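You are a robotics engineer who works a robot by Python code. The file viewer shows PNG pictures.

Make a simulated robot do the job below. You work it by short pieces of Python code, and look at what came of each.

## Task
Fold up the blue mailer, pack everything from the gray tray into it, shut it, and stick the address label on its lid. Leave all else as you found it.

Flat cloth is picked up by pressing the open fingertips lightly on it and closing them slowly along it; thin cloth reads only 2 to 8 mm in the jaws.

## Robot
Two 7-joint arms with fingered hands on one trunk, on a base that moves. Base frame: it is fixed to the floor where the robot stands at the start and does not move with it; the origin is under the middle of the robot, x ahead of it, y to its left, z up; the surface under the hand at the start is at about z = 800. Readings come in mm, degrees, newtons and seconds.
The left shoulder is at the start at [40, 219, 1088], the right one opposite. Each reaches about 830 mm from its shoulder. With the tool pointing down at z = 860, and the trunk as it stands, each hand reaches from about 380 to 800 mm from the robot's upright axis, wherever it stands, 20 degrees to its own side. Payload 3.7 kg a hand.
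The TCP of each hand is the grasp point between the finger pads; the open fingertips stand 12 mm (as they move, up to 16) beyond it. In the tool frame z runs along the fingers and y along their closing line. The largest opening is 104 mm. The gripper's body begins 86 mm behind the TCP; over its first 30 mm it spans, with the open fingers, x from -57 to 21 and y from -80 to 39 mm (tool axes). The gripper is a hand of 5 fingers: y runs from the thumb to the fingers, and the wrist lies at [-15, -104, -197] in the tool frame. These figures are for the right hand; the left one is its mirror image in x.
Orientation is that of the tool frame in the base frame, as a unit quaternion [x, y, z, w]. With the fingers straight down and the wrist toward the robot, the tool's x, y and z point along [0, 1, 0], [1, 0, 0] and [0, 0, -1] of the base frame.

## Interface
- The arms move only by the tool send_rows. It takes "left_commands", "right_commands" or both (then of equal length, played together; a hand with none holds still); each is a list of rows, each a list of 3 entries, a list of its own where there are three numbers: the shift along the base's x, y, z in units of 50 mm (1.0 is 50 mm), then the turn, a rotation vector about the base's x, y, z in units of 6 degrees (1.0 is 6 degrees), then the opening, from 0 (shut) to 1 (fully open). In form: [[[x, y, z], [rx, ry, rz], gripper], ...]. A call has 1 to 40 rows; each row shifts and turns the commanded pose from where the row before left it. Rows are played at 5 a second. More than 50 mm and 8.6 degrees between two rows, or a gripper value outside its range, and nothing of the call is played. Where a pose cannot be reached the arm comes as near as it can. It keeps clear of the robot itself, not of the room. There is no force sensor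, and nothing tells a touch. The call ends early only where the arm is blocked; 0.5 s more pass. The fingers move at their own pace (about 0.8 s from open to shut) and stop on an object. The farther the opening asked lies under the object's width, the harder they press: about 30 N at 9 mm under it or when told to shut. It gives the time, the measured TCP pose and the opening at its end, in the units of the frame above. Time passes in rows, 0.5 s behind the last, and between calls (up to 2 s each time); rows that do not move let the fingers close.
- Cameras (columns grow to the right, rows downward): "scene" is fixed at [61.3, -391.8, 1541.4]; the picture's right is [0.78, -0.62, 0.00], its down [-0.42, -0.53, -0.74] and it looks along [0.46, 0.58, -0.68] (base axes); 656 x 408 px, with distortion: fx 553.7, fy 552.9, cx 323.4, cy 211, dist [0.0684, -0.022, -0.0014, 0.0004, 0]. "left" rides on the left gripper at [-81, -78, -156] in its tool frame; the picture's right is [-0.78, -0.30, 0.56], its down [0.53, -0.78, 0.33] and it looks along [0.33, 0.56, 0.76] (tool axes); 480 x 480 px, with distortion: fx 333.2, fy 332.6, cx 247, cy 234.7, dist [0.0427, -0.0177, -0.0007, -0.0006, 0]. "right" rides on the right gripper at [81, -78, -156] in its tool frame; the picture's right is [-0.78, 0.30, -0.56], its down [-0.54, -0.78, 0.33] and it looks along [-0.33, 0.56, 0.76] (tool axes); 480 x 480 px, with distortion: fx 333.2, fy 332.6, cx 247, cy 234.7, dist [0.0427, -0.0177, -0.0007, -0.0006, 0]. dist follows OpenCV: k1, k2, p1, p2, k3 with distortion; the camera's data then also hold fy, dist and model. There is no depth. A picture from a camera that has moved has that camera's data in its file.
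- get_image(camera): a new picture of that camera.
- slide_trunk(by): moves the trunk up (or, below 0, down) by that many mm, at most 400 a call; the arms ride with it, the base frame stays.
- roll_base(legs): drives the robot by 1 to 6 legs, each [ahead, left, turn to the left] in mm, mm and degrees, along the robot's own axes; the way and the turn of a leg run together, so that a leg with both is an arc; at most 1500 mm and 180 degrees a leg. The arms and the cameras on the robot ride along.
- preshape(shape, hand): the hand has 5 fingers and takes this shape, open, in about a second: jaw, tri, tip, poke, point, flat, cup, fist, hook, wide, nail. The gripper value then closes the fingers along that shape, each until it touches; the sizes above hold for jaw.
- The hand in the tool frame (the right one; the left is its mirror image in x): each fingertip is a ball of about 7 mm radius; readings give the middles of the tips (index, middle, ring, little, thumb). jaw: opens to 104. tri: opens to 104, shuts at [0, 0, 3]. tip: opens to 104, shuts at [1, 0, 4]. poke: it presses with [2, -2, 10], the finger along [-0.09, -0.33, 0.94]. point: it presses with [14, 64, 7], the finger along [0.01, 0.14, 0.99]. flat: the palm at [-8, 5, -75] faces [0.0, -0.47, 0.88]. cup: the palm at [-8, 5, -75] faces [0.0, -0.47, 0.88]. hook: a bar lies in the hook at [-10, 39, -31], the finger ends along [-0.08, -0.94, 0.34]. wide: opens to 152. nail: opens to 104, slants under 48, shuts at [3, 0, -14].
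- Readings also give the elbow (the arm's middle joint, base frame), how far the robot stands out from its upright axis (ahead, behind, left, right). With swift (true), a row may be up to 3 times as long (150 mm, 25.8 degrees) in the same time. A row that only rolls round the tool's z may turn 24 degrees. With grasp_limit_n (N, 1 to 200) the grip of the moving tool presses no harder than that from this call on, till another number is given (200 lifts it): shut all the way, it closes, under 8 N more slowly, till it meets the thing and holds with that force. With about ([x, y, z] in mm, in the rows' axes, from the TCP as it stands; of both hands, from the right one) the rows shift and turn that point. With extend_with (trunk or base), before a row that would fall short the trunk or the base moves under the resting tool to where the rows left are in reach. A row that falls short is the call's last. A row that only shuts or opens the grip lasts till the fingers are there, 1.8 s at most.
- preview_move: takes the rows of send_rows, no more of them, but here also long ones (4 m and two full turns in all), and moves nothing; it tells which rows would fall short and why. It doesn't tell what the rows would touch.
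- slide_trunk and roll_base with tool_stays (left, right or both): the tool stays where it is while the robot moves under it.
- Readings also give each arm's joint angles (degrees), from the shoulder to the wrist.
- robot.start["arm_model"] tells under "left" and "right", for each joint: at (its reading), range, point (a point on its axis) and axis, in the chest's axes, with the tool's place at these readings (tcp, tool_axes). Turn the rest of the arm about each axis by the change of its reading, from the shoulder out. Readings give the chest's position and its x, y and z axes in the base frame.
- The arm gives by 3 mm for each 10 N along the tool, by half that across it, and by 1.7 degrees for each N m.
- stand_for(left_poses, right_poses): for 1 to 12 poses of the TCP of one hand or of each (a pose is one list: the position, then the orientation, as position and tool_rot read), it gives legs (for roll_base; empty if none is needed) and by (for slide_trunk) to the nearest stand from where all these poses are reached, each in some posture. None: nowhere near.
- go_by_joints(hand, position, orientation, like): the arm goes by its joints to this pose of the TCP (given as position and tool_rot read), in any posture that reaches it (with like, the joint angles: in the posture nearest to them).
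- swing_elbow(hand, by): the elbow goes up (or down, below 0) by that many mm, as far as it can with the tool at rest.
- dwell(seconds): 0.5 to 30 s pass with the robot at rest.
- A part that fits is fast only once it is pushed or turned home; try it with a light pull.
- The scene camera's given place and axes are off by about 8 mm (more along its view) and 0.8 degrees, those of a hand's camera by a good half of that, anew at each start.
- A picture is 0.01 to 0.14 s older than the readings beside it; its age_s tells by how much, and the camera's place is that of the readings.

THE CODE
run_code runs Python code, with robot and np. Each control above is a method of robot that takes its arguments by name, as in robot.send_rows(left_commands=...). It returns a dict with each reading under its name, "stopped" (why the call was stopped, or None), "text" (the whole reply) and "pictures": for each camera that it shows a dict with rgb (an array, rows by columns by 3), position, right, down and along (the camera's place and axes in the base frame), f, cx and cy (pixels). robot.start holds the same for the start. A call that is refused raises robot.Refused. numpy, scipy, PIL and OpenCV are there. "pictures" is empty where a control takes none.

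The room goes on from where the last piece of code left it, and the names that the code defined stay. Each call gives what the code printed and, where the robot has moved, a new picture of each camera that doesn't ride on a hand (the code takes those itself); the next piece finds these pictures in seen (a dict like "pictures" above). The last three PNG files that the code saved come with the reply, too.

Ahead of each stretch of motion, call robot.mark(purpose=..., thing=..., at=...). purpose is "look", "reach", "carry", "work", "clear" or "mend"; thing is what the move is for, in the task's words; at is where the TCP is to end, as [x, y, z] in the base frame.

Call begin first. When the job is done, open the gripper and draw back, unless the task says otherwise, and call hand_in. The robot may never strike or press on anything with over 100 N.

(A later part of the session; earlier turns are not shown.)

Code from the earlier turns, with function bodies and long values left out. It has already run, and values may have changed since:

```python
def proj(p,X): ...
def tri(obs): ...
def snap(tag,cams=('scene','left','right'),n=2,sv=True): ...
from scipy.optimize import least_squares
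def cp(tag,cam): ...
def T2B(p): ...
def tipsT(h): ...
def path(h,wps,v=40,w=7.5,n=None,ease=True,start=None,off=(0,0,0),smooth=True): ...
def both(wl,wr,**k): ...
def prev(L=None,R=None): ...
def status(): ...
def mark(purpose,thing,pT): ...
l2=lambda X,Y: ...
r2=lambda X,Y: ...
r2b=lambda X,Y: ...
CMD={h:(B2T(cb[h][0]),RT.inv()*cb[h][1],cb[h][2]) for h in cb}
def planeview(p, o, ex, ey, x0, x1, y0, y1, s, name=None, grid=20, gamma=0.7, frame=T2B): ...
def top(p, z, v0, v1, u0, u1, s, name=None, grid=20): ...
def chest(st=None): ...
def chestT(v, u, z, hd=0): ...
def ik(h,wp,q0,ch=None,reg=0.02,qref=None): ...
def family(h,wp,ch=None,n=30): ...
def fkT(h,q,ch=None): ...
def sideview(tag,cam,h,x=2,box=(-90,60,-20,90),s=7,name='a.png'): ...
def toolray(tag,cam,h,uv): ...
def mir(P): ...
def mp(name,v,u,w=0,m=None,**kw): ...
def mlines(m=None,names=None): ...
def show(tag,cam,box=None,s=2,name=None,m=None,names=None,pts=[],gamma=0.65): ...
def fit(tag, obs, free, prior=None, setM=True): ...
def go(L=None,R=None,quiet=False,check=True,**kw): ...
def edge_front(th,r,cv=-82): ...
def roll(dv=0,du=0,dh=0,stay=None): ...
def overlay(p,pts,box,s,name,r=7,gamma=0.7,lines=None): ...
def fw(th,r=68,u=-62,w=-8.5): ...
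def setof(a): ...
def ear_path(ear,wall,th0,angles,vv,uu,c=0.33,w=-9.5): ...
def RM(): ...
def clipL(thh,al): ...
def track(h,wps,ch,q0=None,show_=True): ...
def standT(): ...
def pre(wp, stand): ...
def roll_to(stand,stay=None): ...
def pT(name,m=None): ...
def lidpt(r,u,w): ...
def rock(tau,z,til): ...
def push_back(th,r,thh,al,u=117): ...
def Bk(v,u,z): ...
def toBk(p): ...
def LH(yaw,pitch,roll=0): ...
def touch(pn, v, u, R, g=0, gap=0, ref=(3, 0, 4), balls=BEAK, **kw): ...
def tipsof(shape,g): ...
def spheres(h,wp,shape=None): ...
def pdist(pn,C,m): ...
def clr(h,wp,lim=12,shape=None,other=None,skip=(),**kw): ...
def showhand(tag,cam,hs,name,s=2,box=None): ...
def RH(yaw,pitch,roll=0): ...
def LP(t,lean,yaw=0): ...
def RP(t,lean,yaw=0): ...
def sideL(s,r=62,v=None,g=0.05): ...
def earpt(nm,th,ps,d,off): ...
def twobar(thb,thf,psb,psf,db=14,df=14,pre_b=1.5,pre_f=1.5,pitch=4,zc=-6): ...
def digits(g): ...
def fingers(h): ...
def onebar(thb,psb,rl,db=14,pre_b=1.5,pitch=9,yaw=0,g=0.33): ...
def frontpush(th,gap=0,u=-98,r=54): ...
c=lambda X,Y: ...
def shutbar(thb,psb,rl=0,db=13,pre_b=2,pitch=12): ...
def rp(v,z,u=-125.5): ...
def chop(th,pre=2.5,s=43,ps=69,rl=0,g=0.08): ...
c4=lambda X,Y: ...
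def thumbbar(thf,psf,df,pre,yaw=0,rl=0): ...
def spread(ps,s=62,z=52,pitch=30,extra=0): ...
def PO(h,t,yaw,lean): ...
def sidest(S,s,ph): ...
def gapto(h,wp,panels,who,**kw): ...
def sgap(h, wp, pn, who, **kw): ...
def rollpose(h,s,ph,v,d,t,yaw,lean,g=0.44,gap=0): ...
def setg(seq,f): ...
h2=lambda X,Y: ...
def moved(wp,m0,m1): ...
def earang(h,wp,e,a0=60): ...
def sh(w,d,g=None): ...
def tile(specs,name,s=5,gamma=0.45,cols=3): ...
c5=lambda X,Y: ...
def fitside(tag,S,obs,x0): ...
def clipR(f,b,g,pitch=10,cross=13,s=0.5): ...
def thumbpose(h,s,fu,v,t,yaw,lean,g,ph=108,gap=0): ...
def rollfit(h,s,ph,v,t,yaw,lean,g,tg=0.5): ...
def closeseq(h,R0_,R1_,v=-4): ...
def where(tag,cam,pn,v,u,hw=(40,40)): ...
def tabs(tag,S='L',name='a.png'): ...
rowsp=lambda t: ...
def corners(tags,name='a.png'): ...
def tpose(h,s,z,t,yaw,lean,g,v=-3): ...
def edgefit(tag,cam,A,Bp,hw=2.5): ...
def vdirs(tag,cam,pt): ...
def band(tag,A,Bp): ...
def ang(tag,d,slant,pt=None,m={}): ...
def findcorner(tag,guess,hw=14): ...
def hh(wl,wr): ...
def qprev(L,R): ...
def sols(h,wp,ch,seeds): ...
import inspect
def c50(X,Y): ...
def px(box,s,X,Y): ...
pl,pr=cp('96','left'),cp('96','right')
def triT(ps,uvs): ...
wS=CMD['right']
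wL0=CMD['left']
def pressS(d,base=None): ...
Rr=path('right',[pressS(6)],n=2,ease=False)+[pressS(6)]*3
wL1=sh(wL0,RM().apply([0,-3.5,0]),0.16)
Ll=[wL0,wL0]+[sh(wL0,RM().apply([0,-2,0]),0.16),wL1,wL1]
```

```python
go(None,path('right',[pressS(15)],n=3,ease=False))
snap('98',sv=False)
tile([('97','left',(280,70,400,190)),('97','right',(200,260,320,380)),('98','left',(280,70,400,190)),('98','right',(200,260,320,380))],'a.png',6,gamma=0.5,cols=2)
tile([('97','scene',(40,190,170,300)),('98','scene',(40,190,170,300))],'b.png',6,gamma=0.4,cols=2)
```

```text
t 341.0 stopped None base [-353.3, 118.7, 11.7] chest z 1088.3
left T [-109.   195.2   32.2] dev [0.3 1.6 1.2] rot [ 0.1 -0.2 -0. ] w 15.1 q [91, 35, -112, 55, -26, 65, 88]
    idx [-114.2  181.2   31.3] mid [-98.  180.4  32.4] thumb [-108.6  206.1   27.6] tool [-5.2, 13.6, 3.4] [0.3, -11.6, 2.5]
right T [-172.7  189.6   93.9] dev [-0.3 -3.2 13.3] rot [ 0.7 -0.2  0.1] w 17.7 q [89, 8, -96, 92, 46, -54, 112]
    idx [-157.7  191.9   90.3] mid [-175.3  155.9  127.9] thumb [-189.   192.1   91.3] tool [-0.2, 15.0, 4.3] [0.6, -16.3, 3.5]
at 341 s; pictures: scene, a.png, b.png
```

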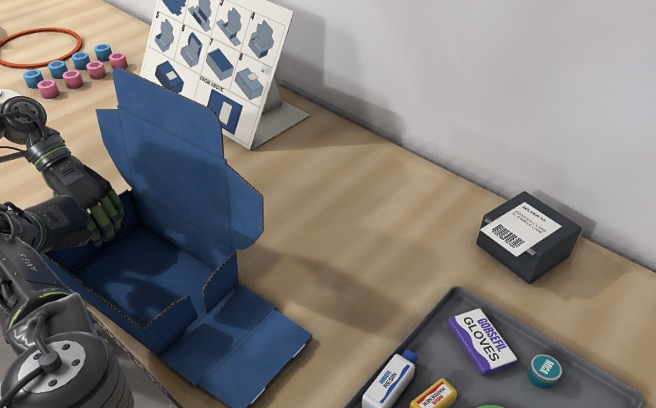

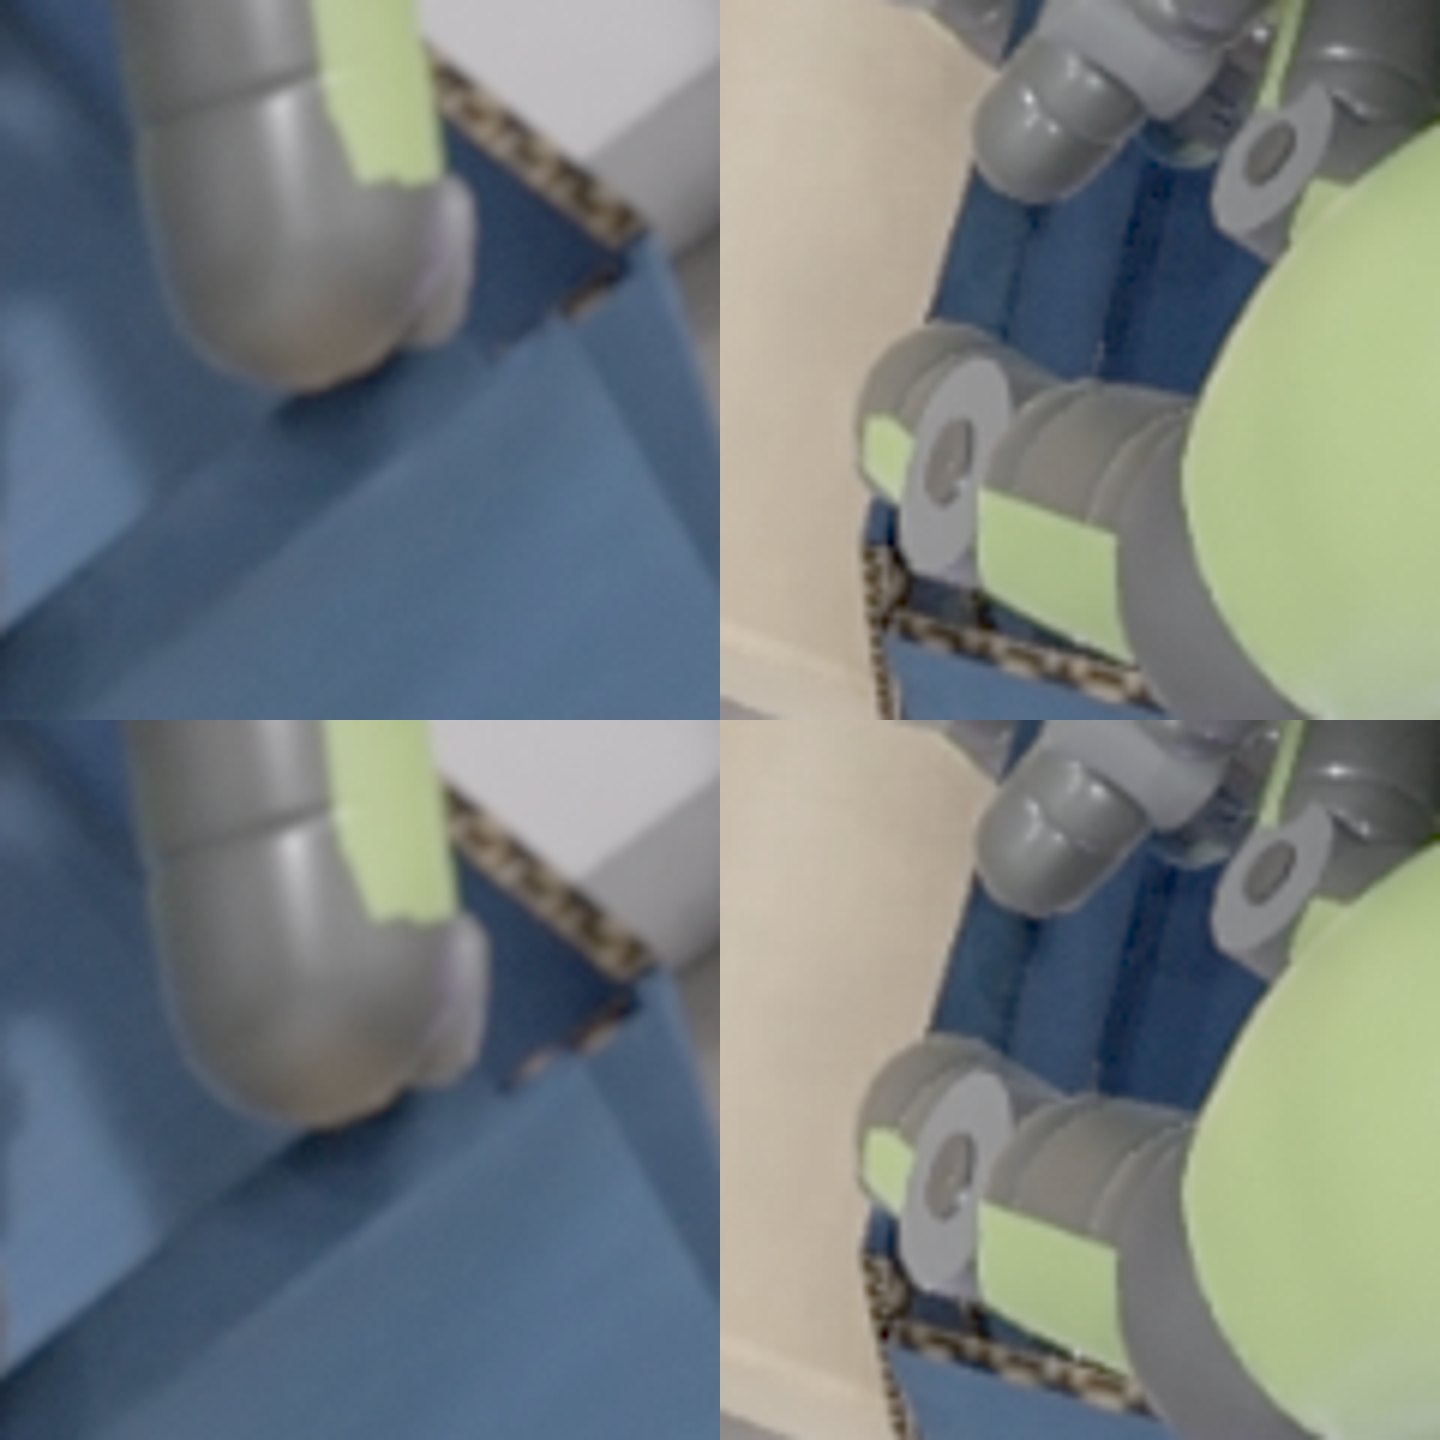

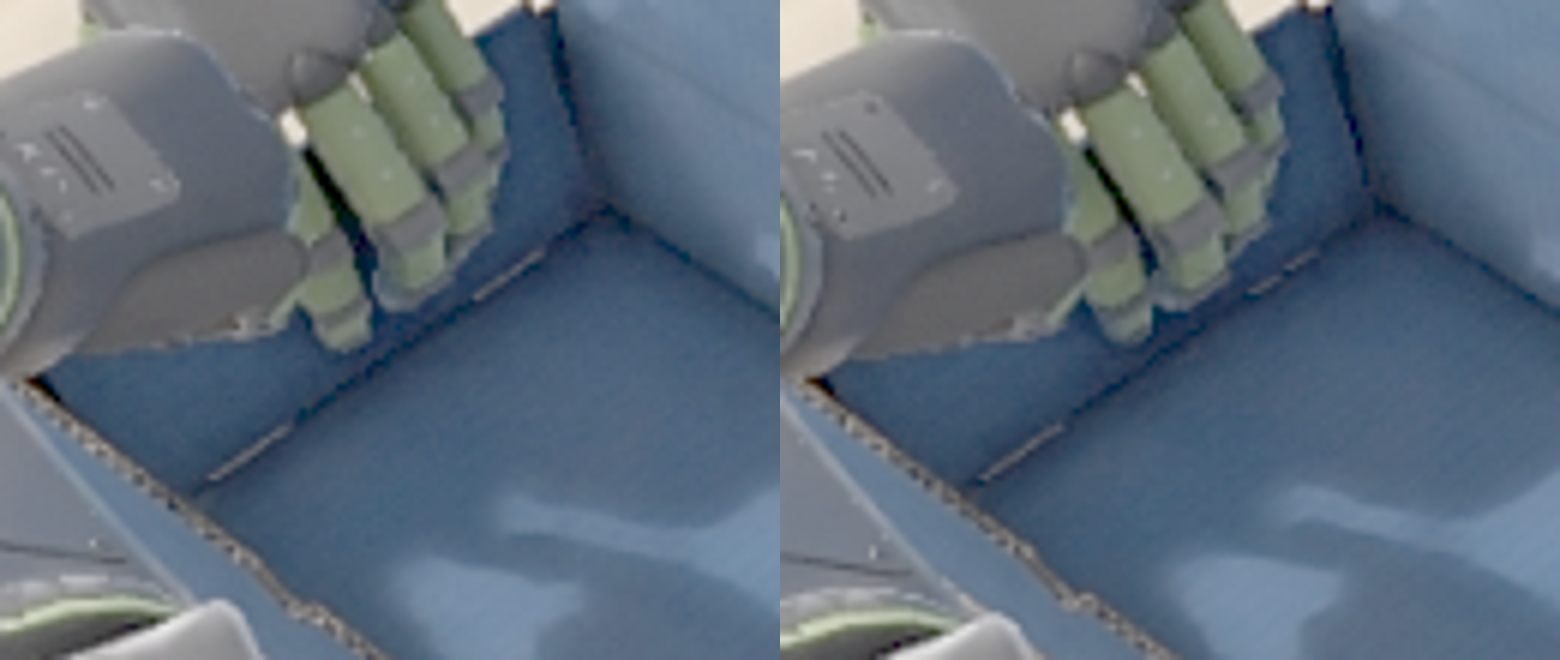

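```python
Ll=[sh(wL1,RM().apply([0,0.7*(i+1),0]),g) for i,g in enumerate([0.125,0.09,0.055,0.02,0.0])]
Ll+= [Ll[-1]]
go(Ll,None,grasp_limit_n=12)
snap('99',sv=False)
print(np.round([toBk(p) for p in tipsT('left')],1))
tile([('98','left',(280,70,400,190)),('98','right',(200,260,320,380)),('99','left',(280,70,400,190)),('99','right',(200,260,320,380))],'a.png',6,gamma=0.5,cols=2)
tile([('98','scene',(40,190,170,300)),('99','scene',(40,190,170,300))],'b.png',6,gamma=0.4,cols=2)
```

```text
t 342.7 stopped None base [-353.3, 118.7, 11.7] chest z 1088.3
left T [-110.9  199.    32.7] dev [-1.5  2.   1.7] rot [ 0.1  0.1 -0. ] w 13.6 q [91, 35, -112, 54, -26, 65, 88]
    idx [-116.2  185.1   31.9] mid [-100.   185.    32.2] thumb [-111.5  208.9   29.5] tool [-5.2, 13.6, 3.4] [-0.6, -10.3, 1.3]
right T [-172.7  190.1   93.9] dev [-0.3 -2.7 13.3] rot [ 0.8 -0.4 -0.1] w 18.9 q [89, 8, -96, 92, 45, -54, 112]
    idx [-157.7  192.4   90.4] mid [-175.5  156.4  127.8] thumb [-188.8  191.5   92.4] tool [-0.2, 15.0, 4.3] [0.3, -16.1, 1.9]
[[ -3.9 117.1  31.9]
 [ 12.3 116.2  32.2]
 [ 29.  117.   35.6]
 [ 43.4 118.4  47.8]
 [  2.  140.7  29.5]]
at 343 s; pictures: scene, a.png, b.png
```

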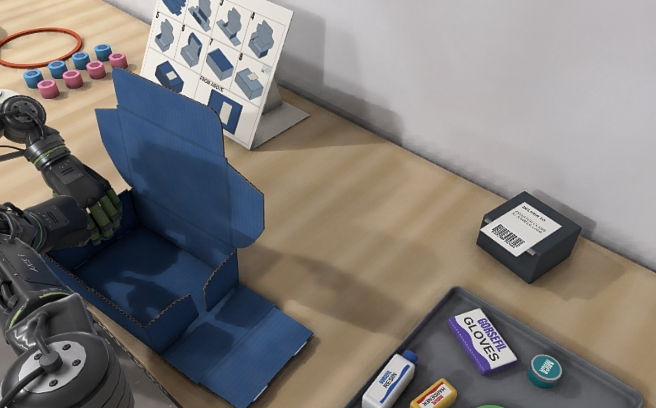

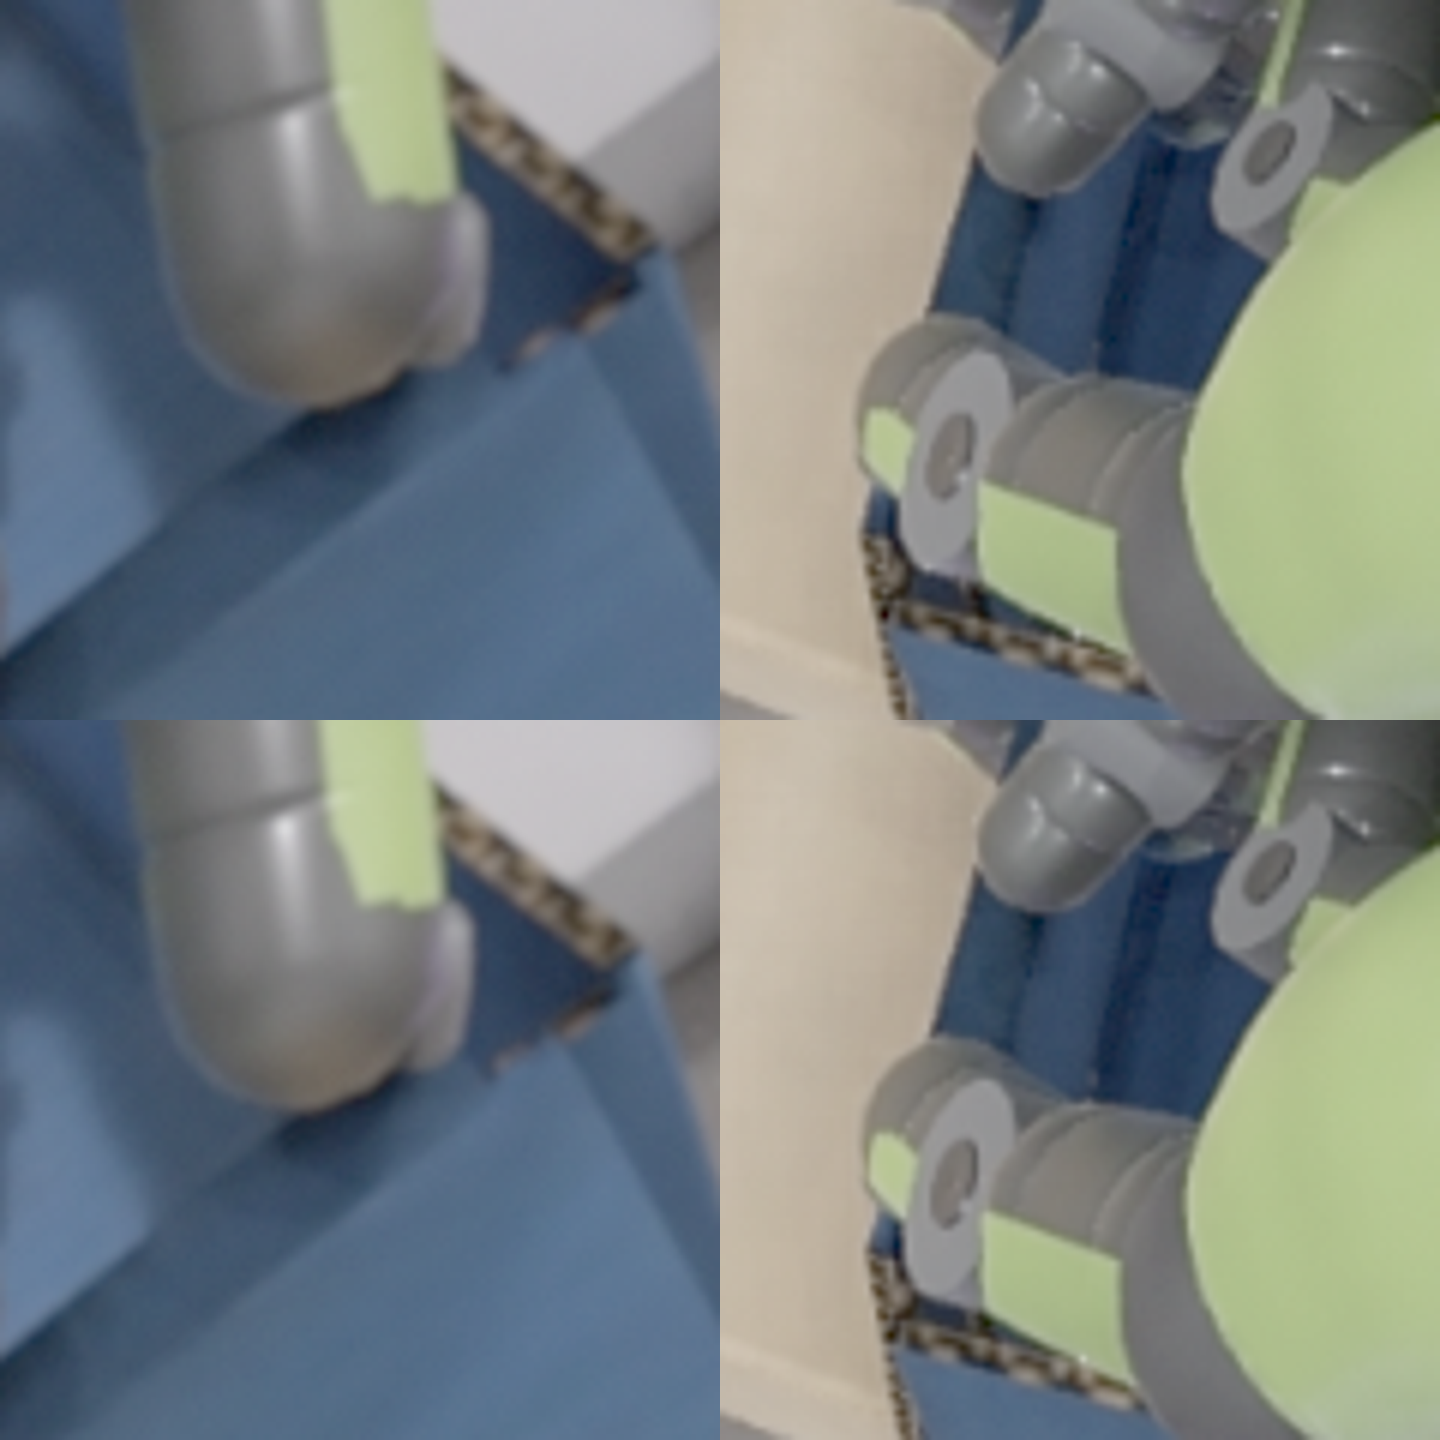

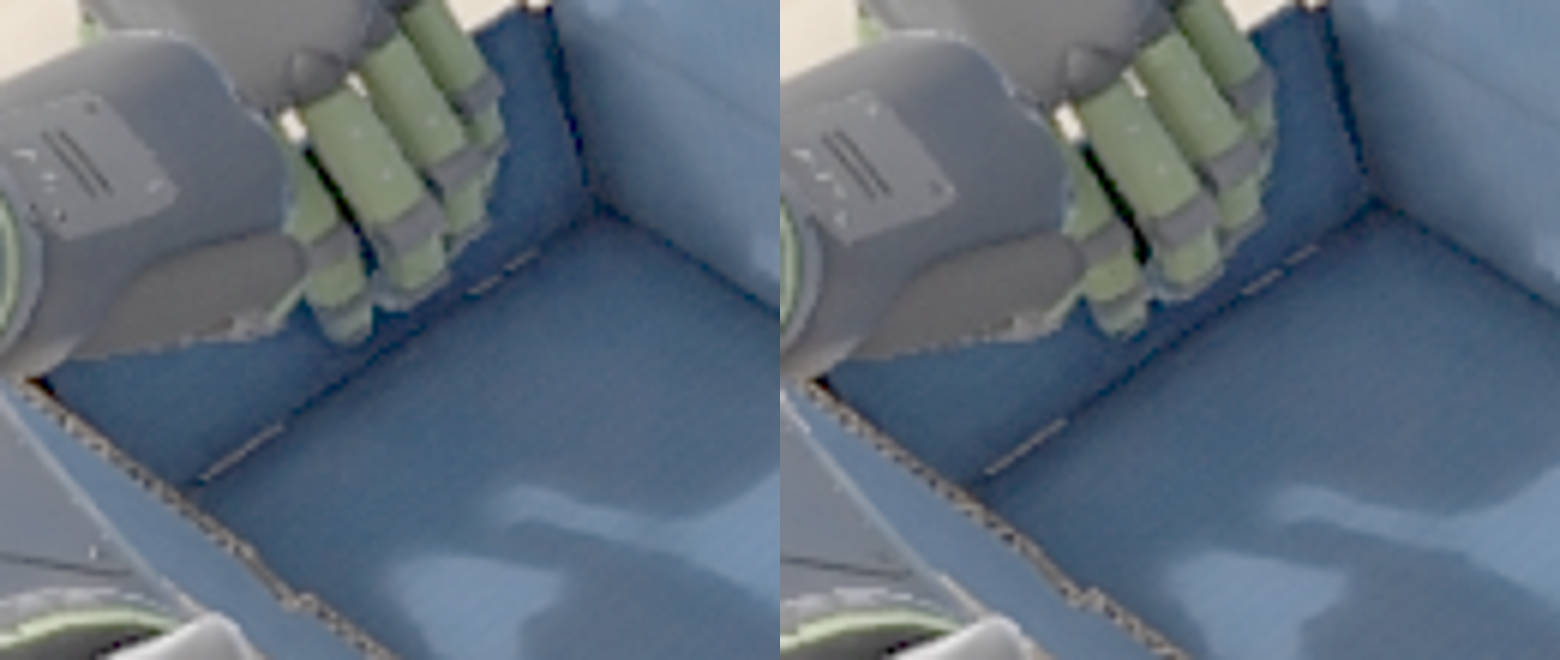

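```python
w=sh(CMD['left'],RM().apply([0,-1.5,0]))
go([w,w,w],None,grasp_limit_n=25)
snap('100',sv=False)
print(np.round([toBk(p) for p in tipsT('left')],1))
def cmp2(a,b):
    tile([(a,'left',(280,70,400,190)),(a,'right',(200,260,320,380)),(b,'left',(280,70,400,190)),(b,'right',(200,260,320,380))],'a.png',6,gamma=0.5,cols=2)
    tile([(a,'scene',(40,190,170,300)),(b,'scene',(40,190,170,300))],'b.png',6,gamma=0.4,cols=2)
cmp2('99','100')
```

```text
t 343.8 stopped None base [-353.2, 118.8, 11.7] chest z 1087.6
left T [-108.2  200.7   32.8] dev [1.2 5.2 1.8] rot [ 0.2  0.2 -0. ] w 10.2 q [92, 35, -112, 55, -26, 65, 88]
    idx [-114.6  189.5   31.6] mid [-98.7 189.1  32.4] thumb [-109.3  208.    29.8] tool [-6.3, 10.8, 3.2] [-1.1, -7.7, 1.6]
right T [-169.5  189.9   91.9] dev [ 2.9 -2.9 11.3] rot [ 0.6 -0.7 -0.2] w 15.0 q [88, 8, -96, 92, 44, -54, 112]
    idx [-162.9  191.7   92.7] mid [-173.1  152.4  130.8] thumb [-176.1  194.6   93.9] tool [1.9, 6.6, 0.4] [5.0, -6.6, 0.9]
[[ -2.  121.5  31.6]
 [ 13.8 120.2  32.4]
 [ 31.6 120.9  35.5]
 [ 46.3 121.6  47.2]
 [  4.2 139.6  29.8]]
at 344 s; pictures: scene, a.png, b.png
```

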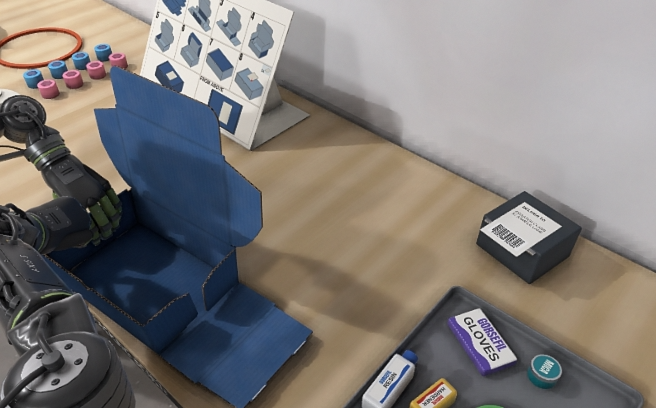

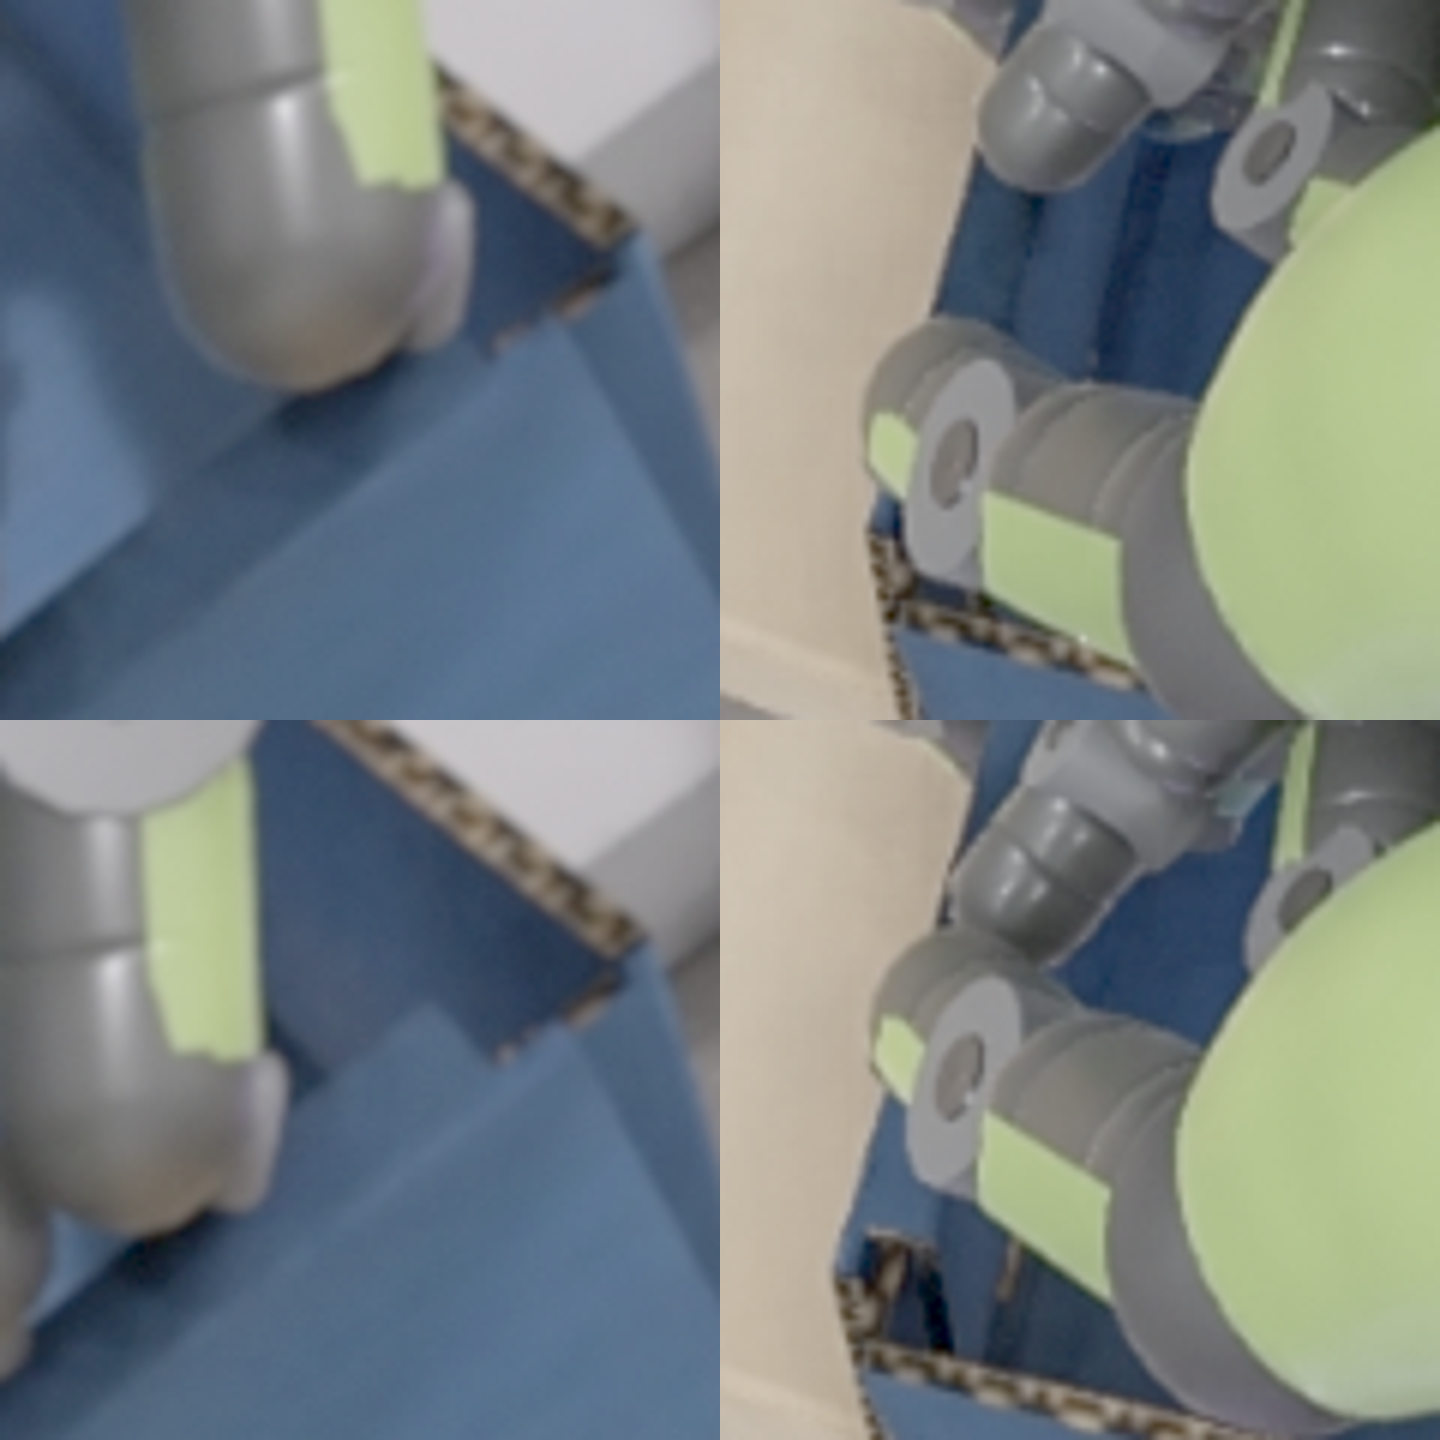

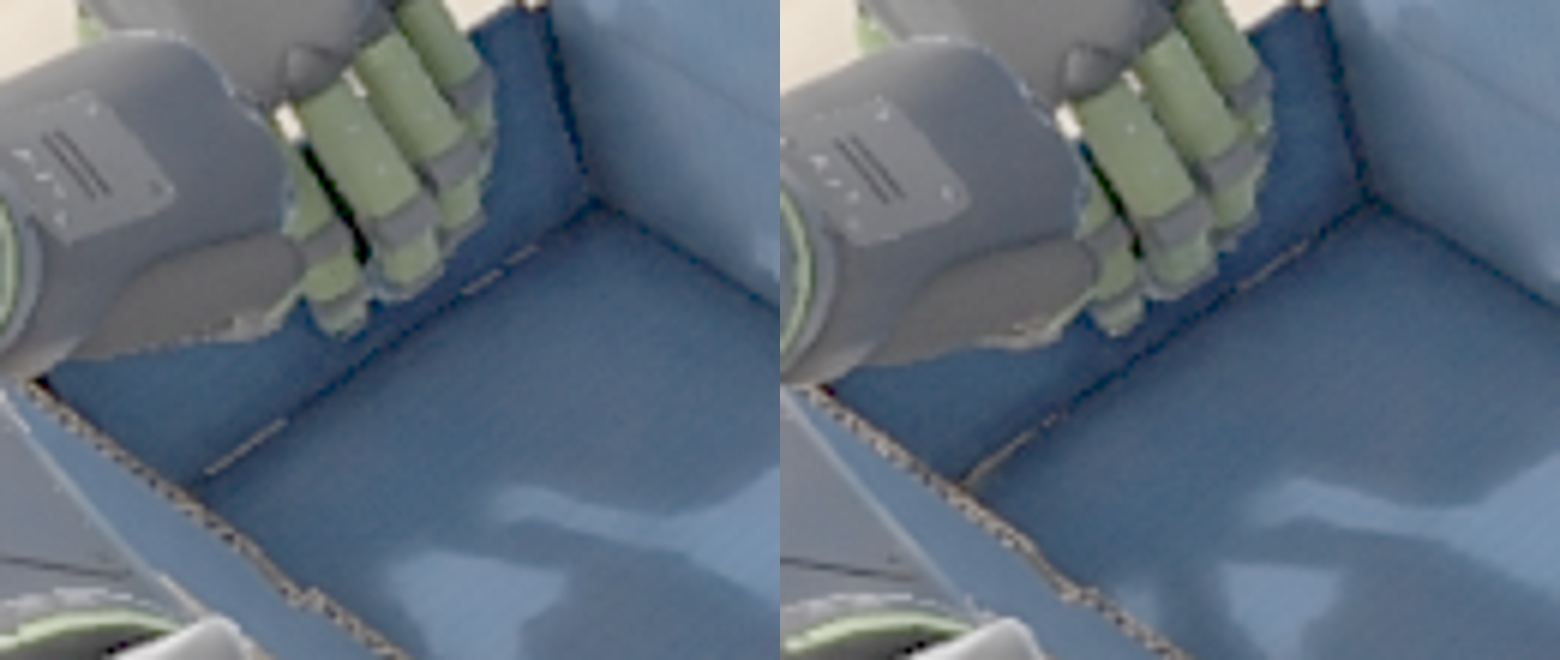

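```python
snap('100',sv=False,n=6)
tile([('100','right',(200,310,280,390))],'a.png',12,gamma=0.45,cols=1)
tile([('99','scene',(65,250,105,285)),('100','scene',(65,250,105,285)),('99','scene',(110,215,150,250)),('100','scene',(110,215,150,250))],'b.png',14,gamma=0.4,cols=2)
show('100','left',(200,60,480,340),4,'c.png',names=['tL','sL','front'])
```

```text
at 344 s; pictures: a.png, b.png, c.png
```

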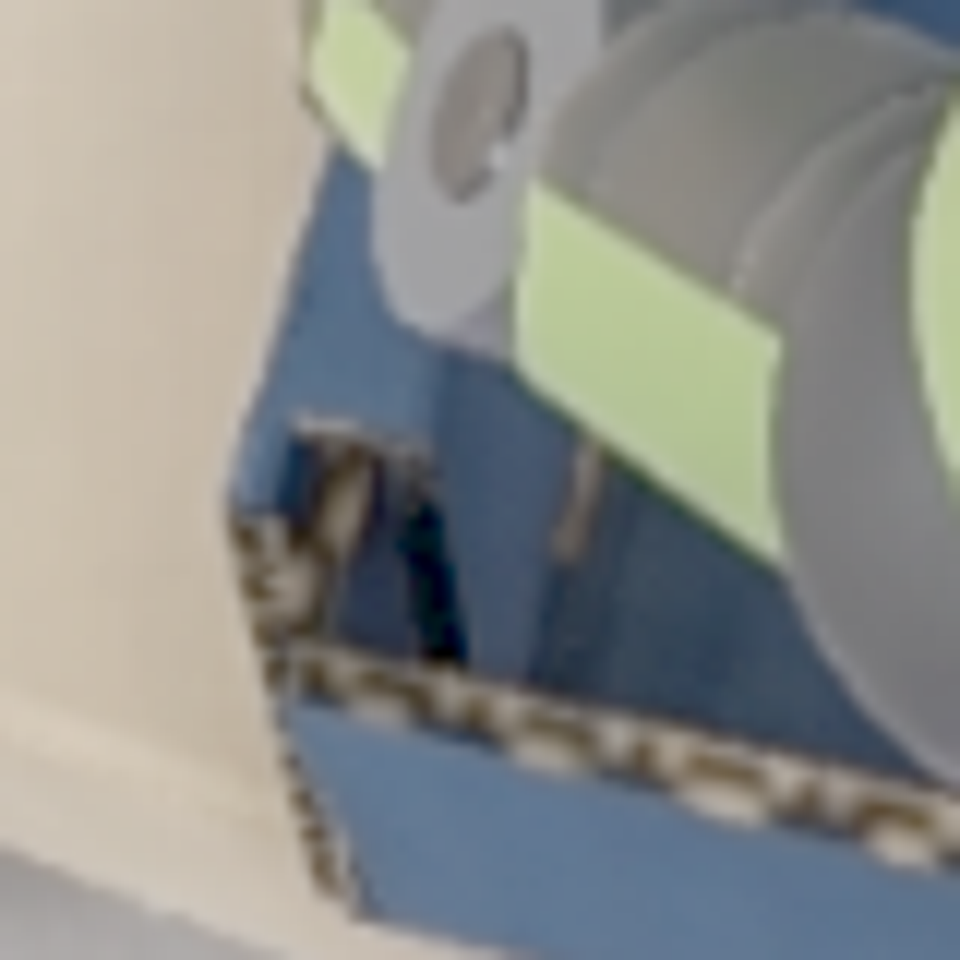

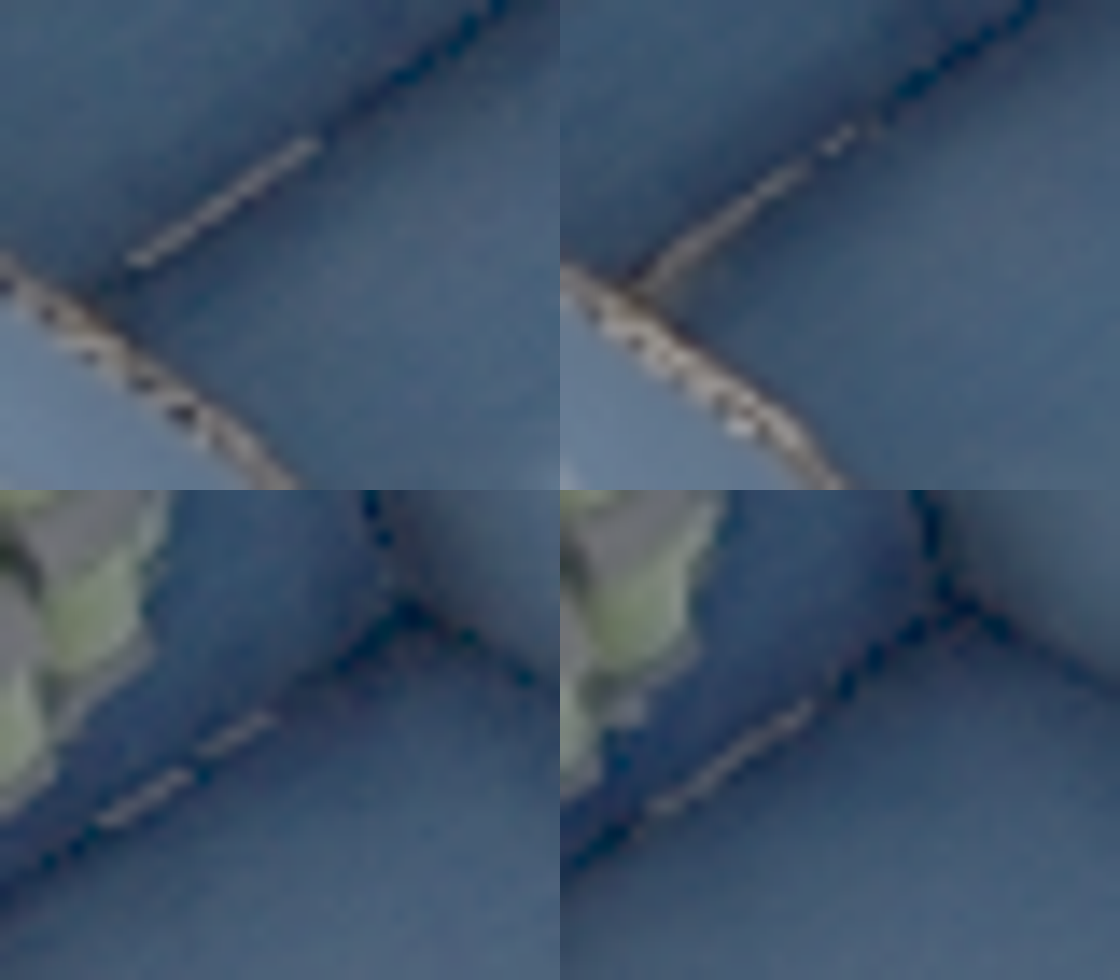

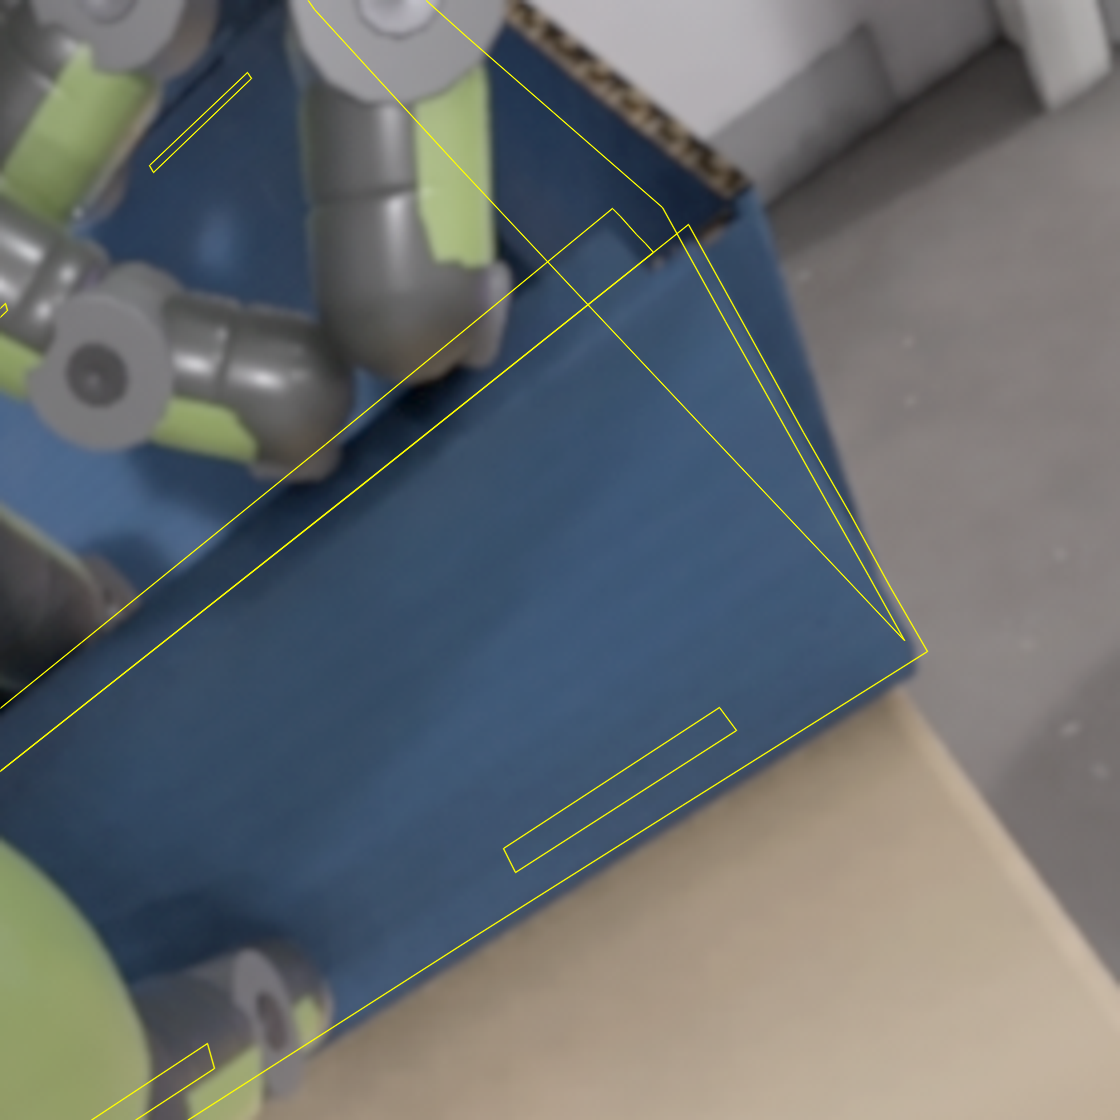

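```python
wL2=sh(wL0,RM().apply([0,-1,0]),0.24)
mark('clear','left side wall of the mailer',pressS(-6)[0])
go([sh(CMD['left'],(0,0,0),0.12),wL2,wL2],None,quiet=True)
go(None,[pressS(11),pressS(7),pressS(4),pressS(1),pressS(-3),pressS(-7)])
snap('101',sv=False,n=4)
print(np.round([toBk(p) for p in tipsT('left')],1))
cmp2('100','101')
show('101','scene',(0,50,400,408),3,'c.png')
```

```text
t 346.4 stopped None base [-353.3, 118.8, 11.7] chest z 1086.1
left T [-109.4  197.9   30.5] dev [ 0.1  1.9 -0.5] rot [ 0.1  0.1 -0. ] w 26.1 q [92, 35, -112, 56, -26, 65, 88]
    idx [-114.9  178.    30.7] mid [-100.   178.4   31.2] thumb [-108.5  217.6   23.9] tool [-5.5, 19.6, 3.5] [0.7, -20.6, 2.8]
right T [-173.4  187.5  101.1] dev [-1.2 -1.8 -1.5] rot [-0.1  0.   0.1] w 13.7 q [90, 8, -95, 93, 47, -56, 111]
    idx [-158.   191.4   98. ] mid [-177.3  153.7  134.9] thumb [-189.   189.5   98.3] tool [1.5, 15.4, 4.7] [0.1, -15.6, 3.5]
[[ -3.  110.   30.7]
 [ 11.9 109.6  31.2]
 [ 30.6 109.1  34.5]
 [ 44.7 108.2  48. ]
 [  5.5 149.2  23.9]]
at 346 s; pictures: scene, a.png, b.png, c.png
```

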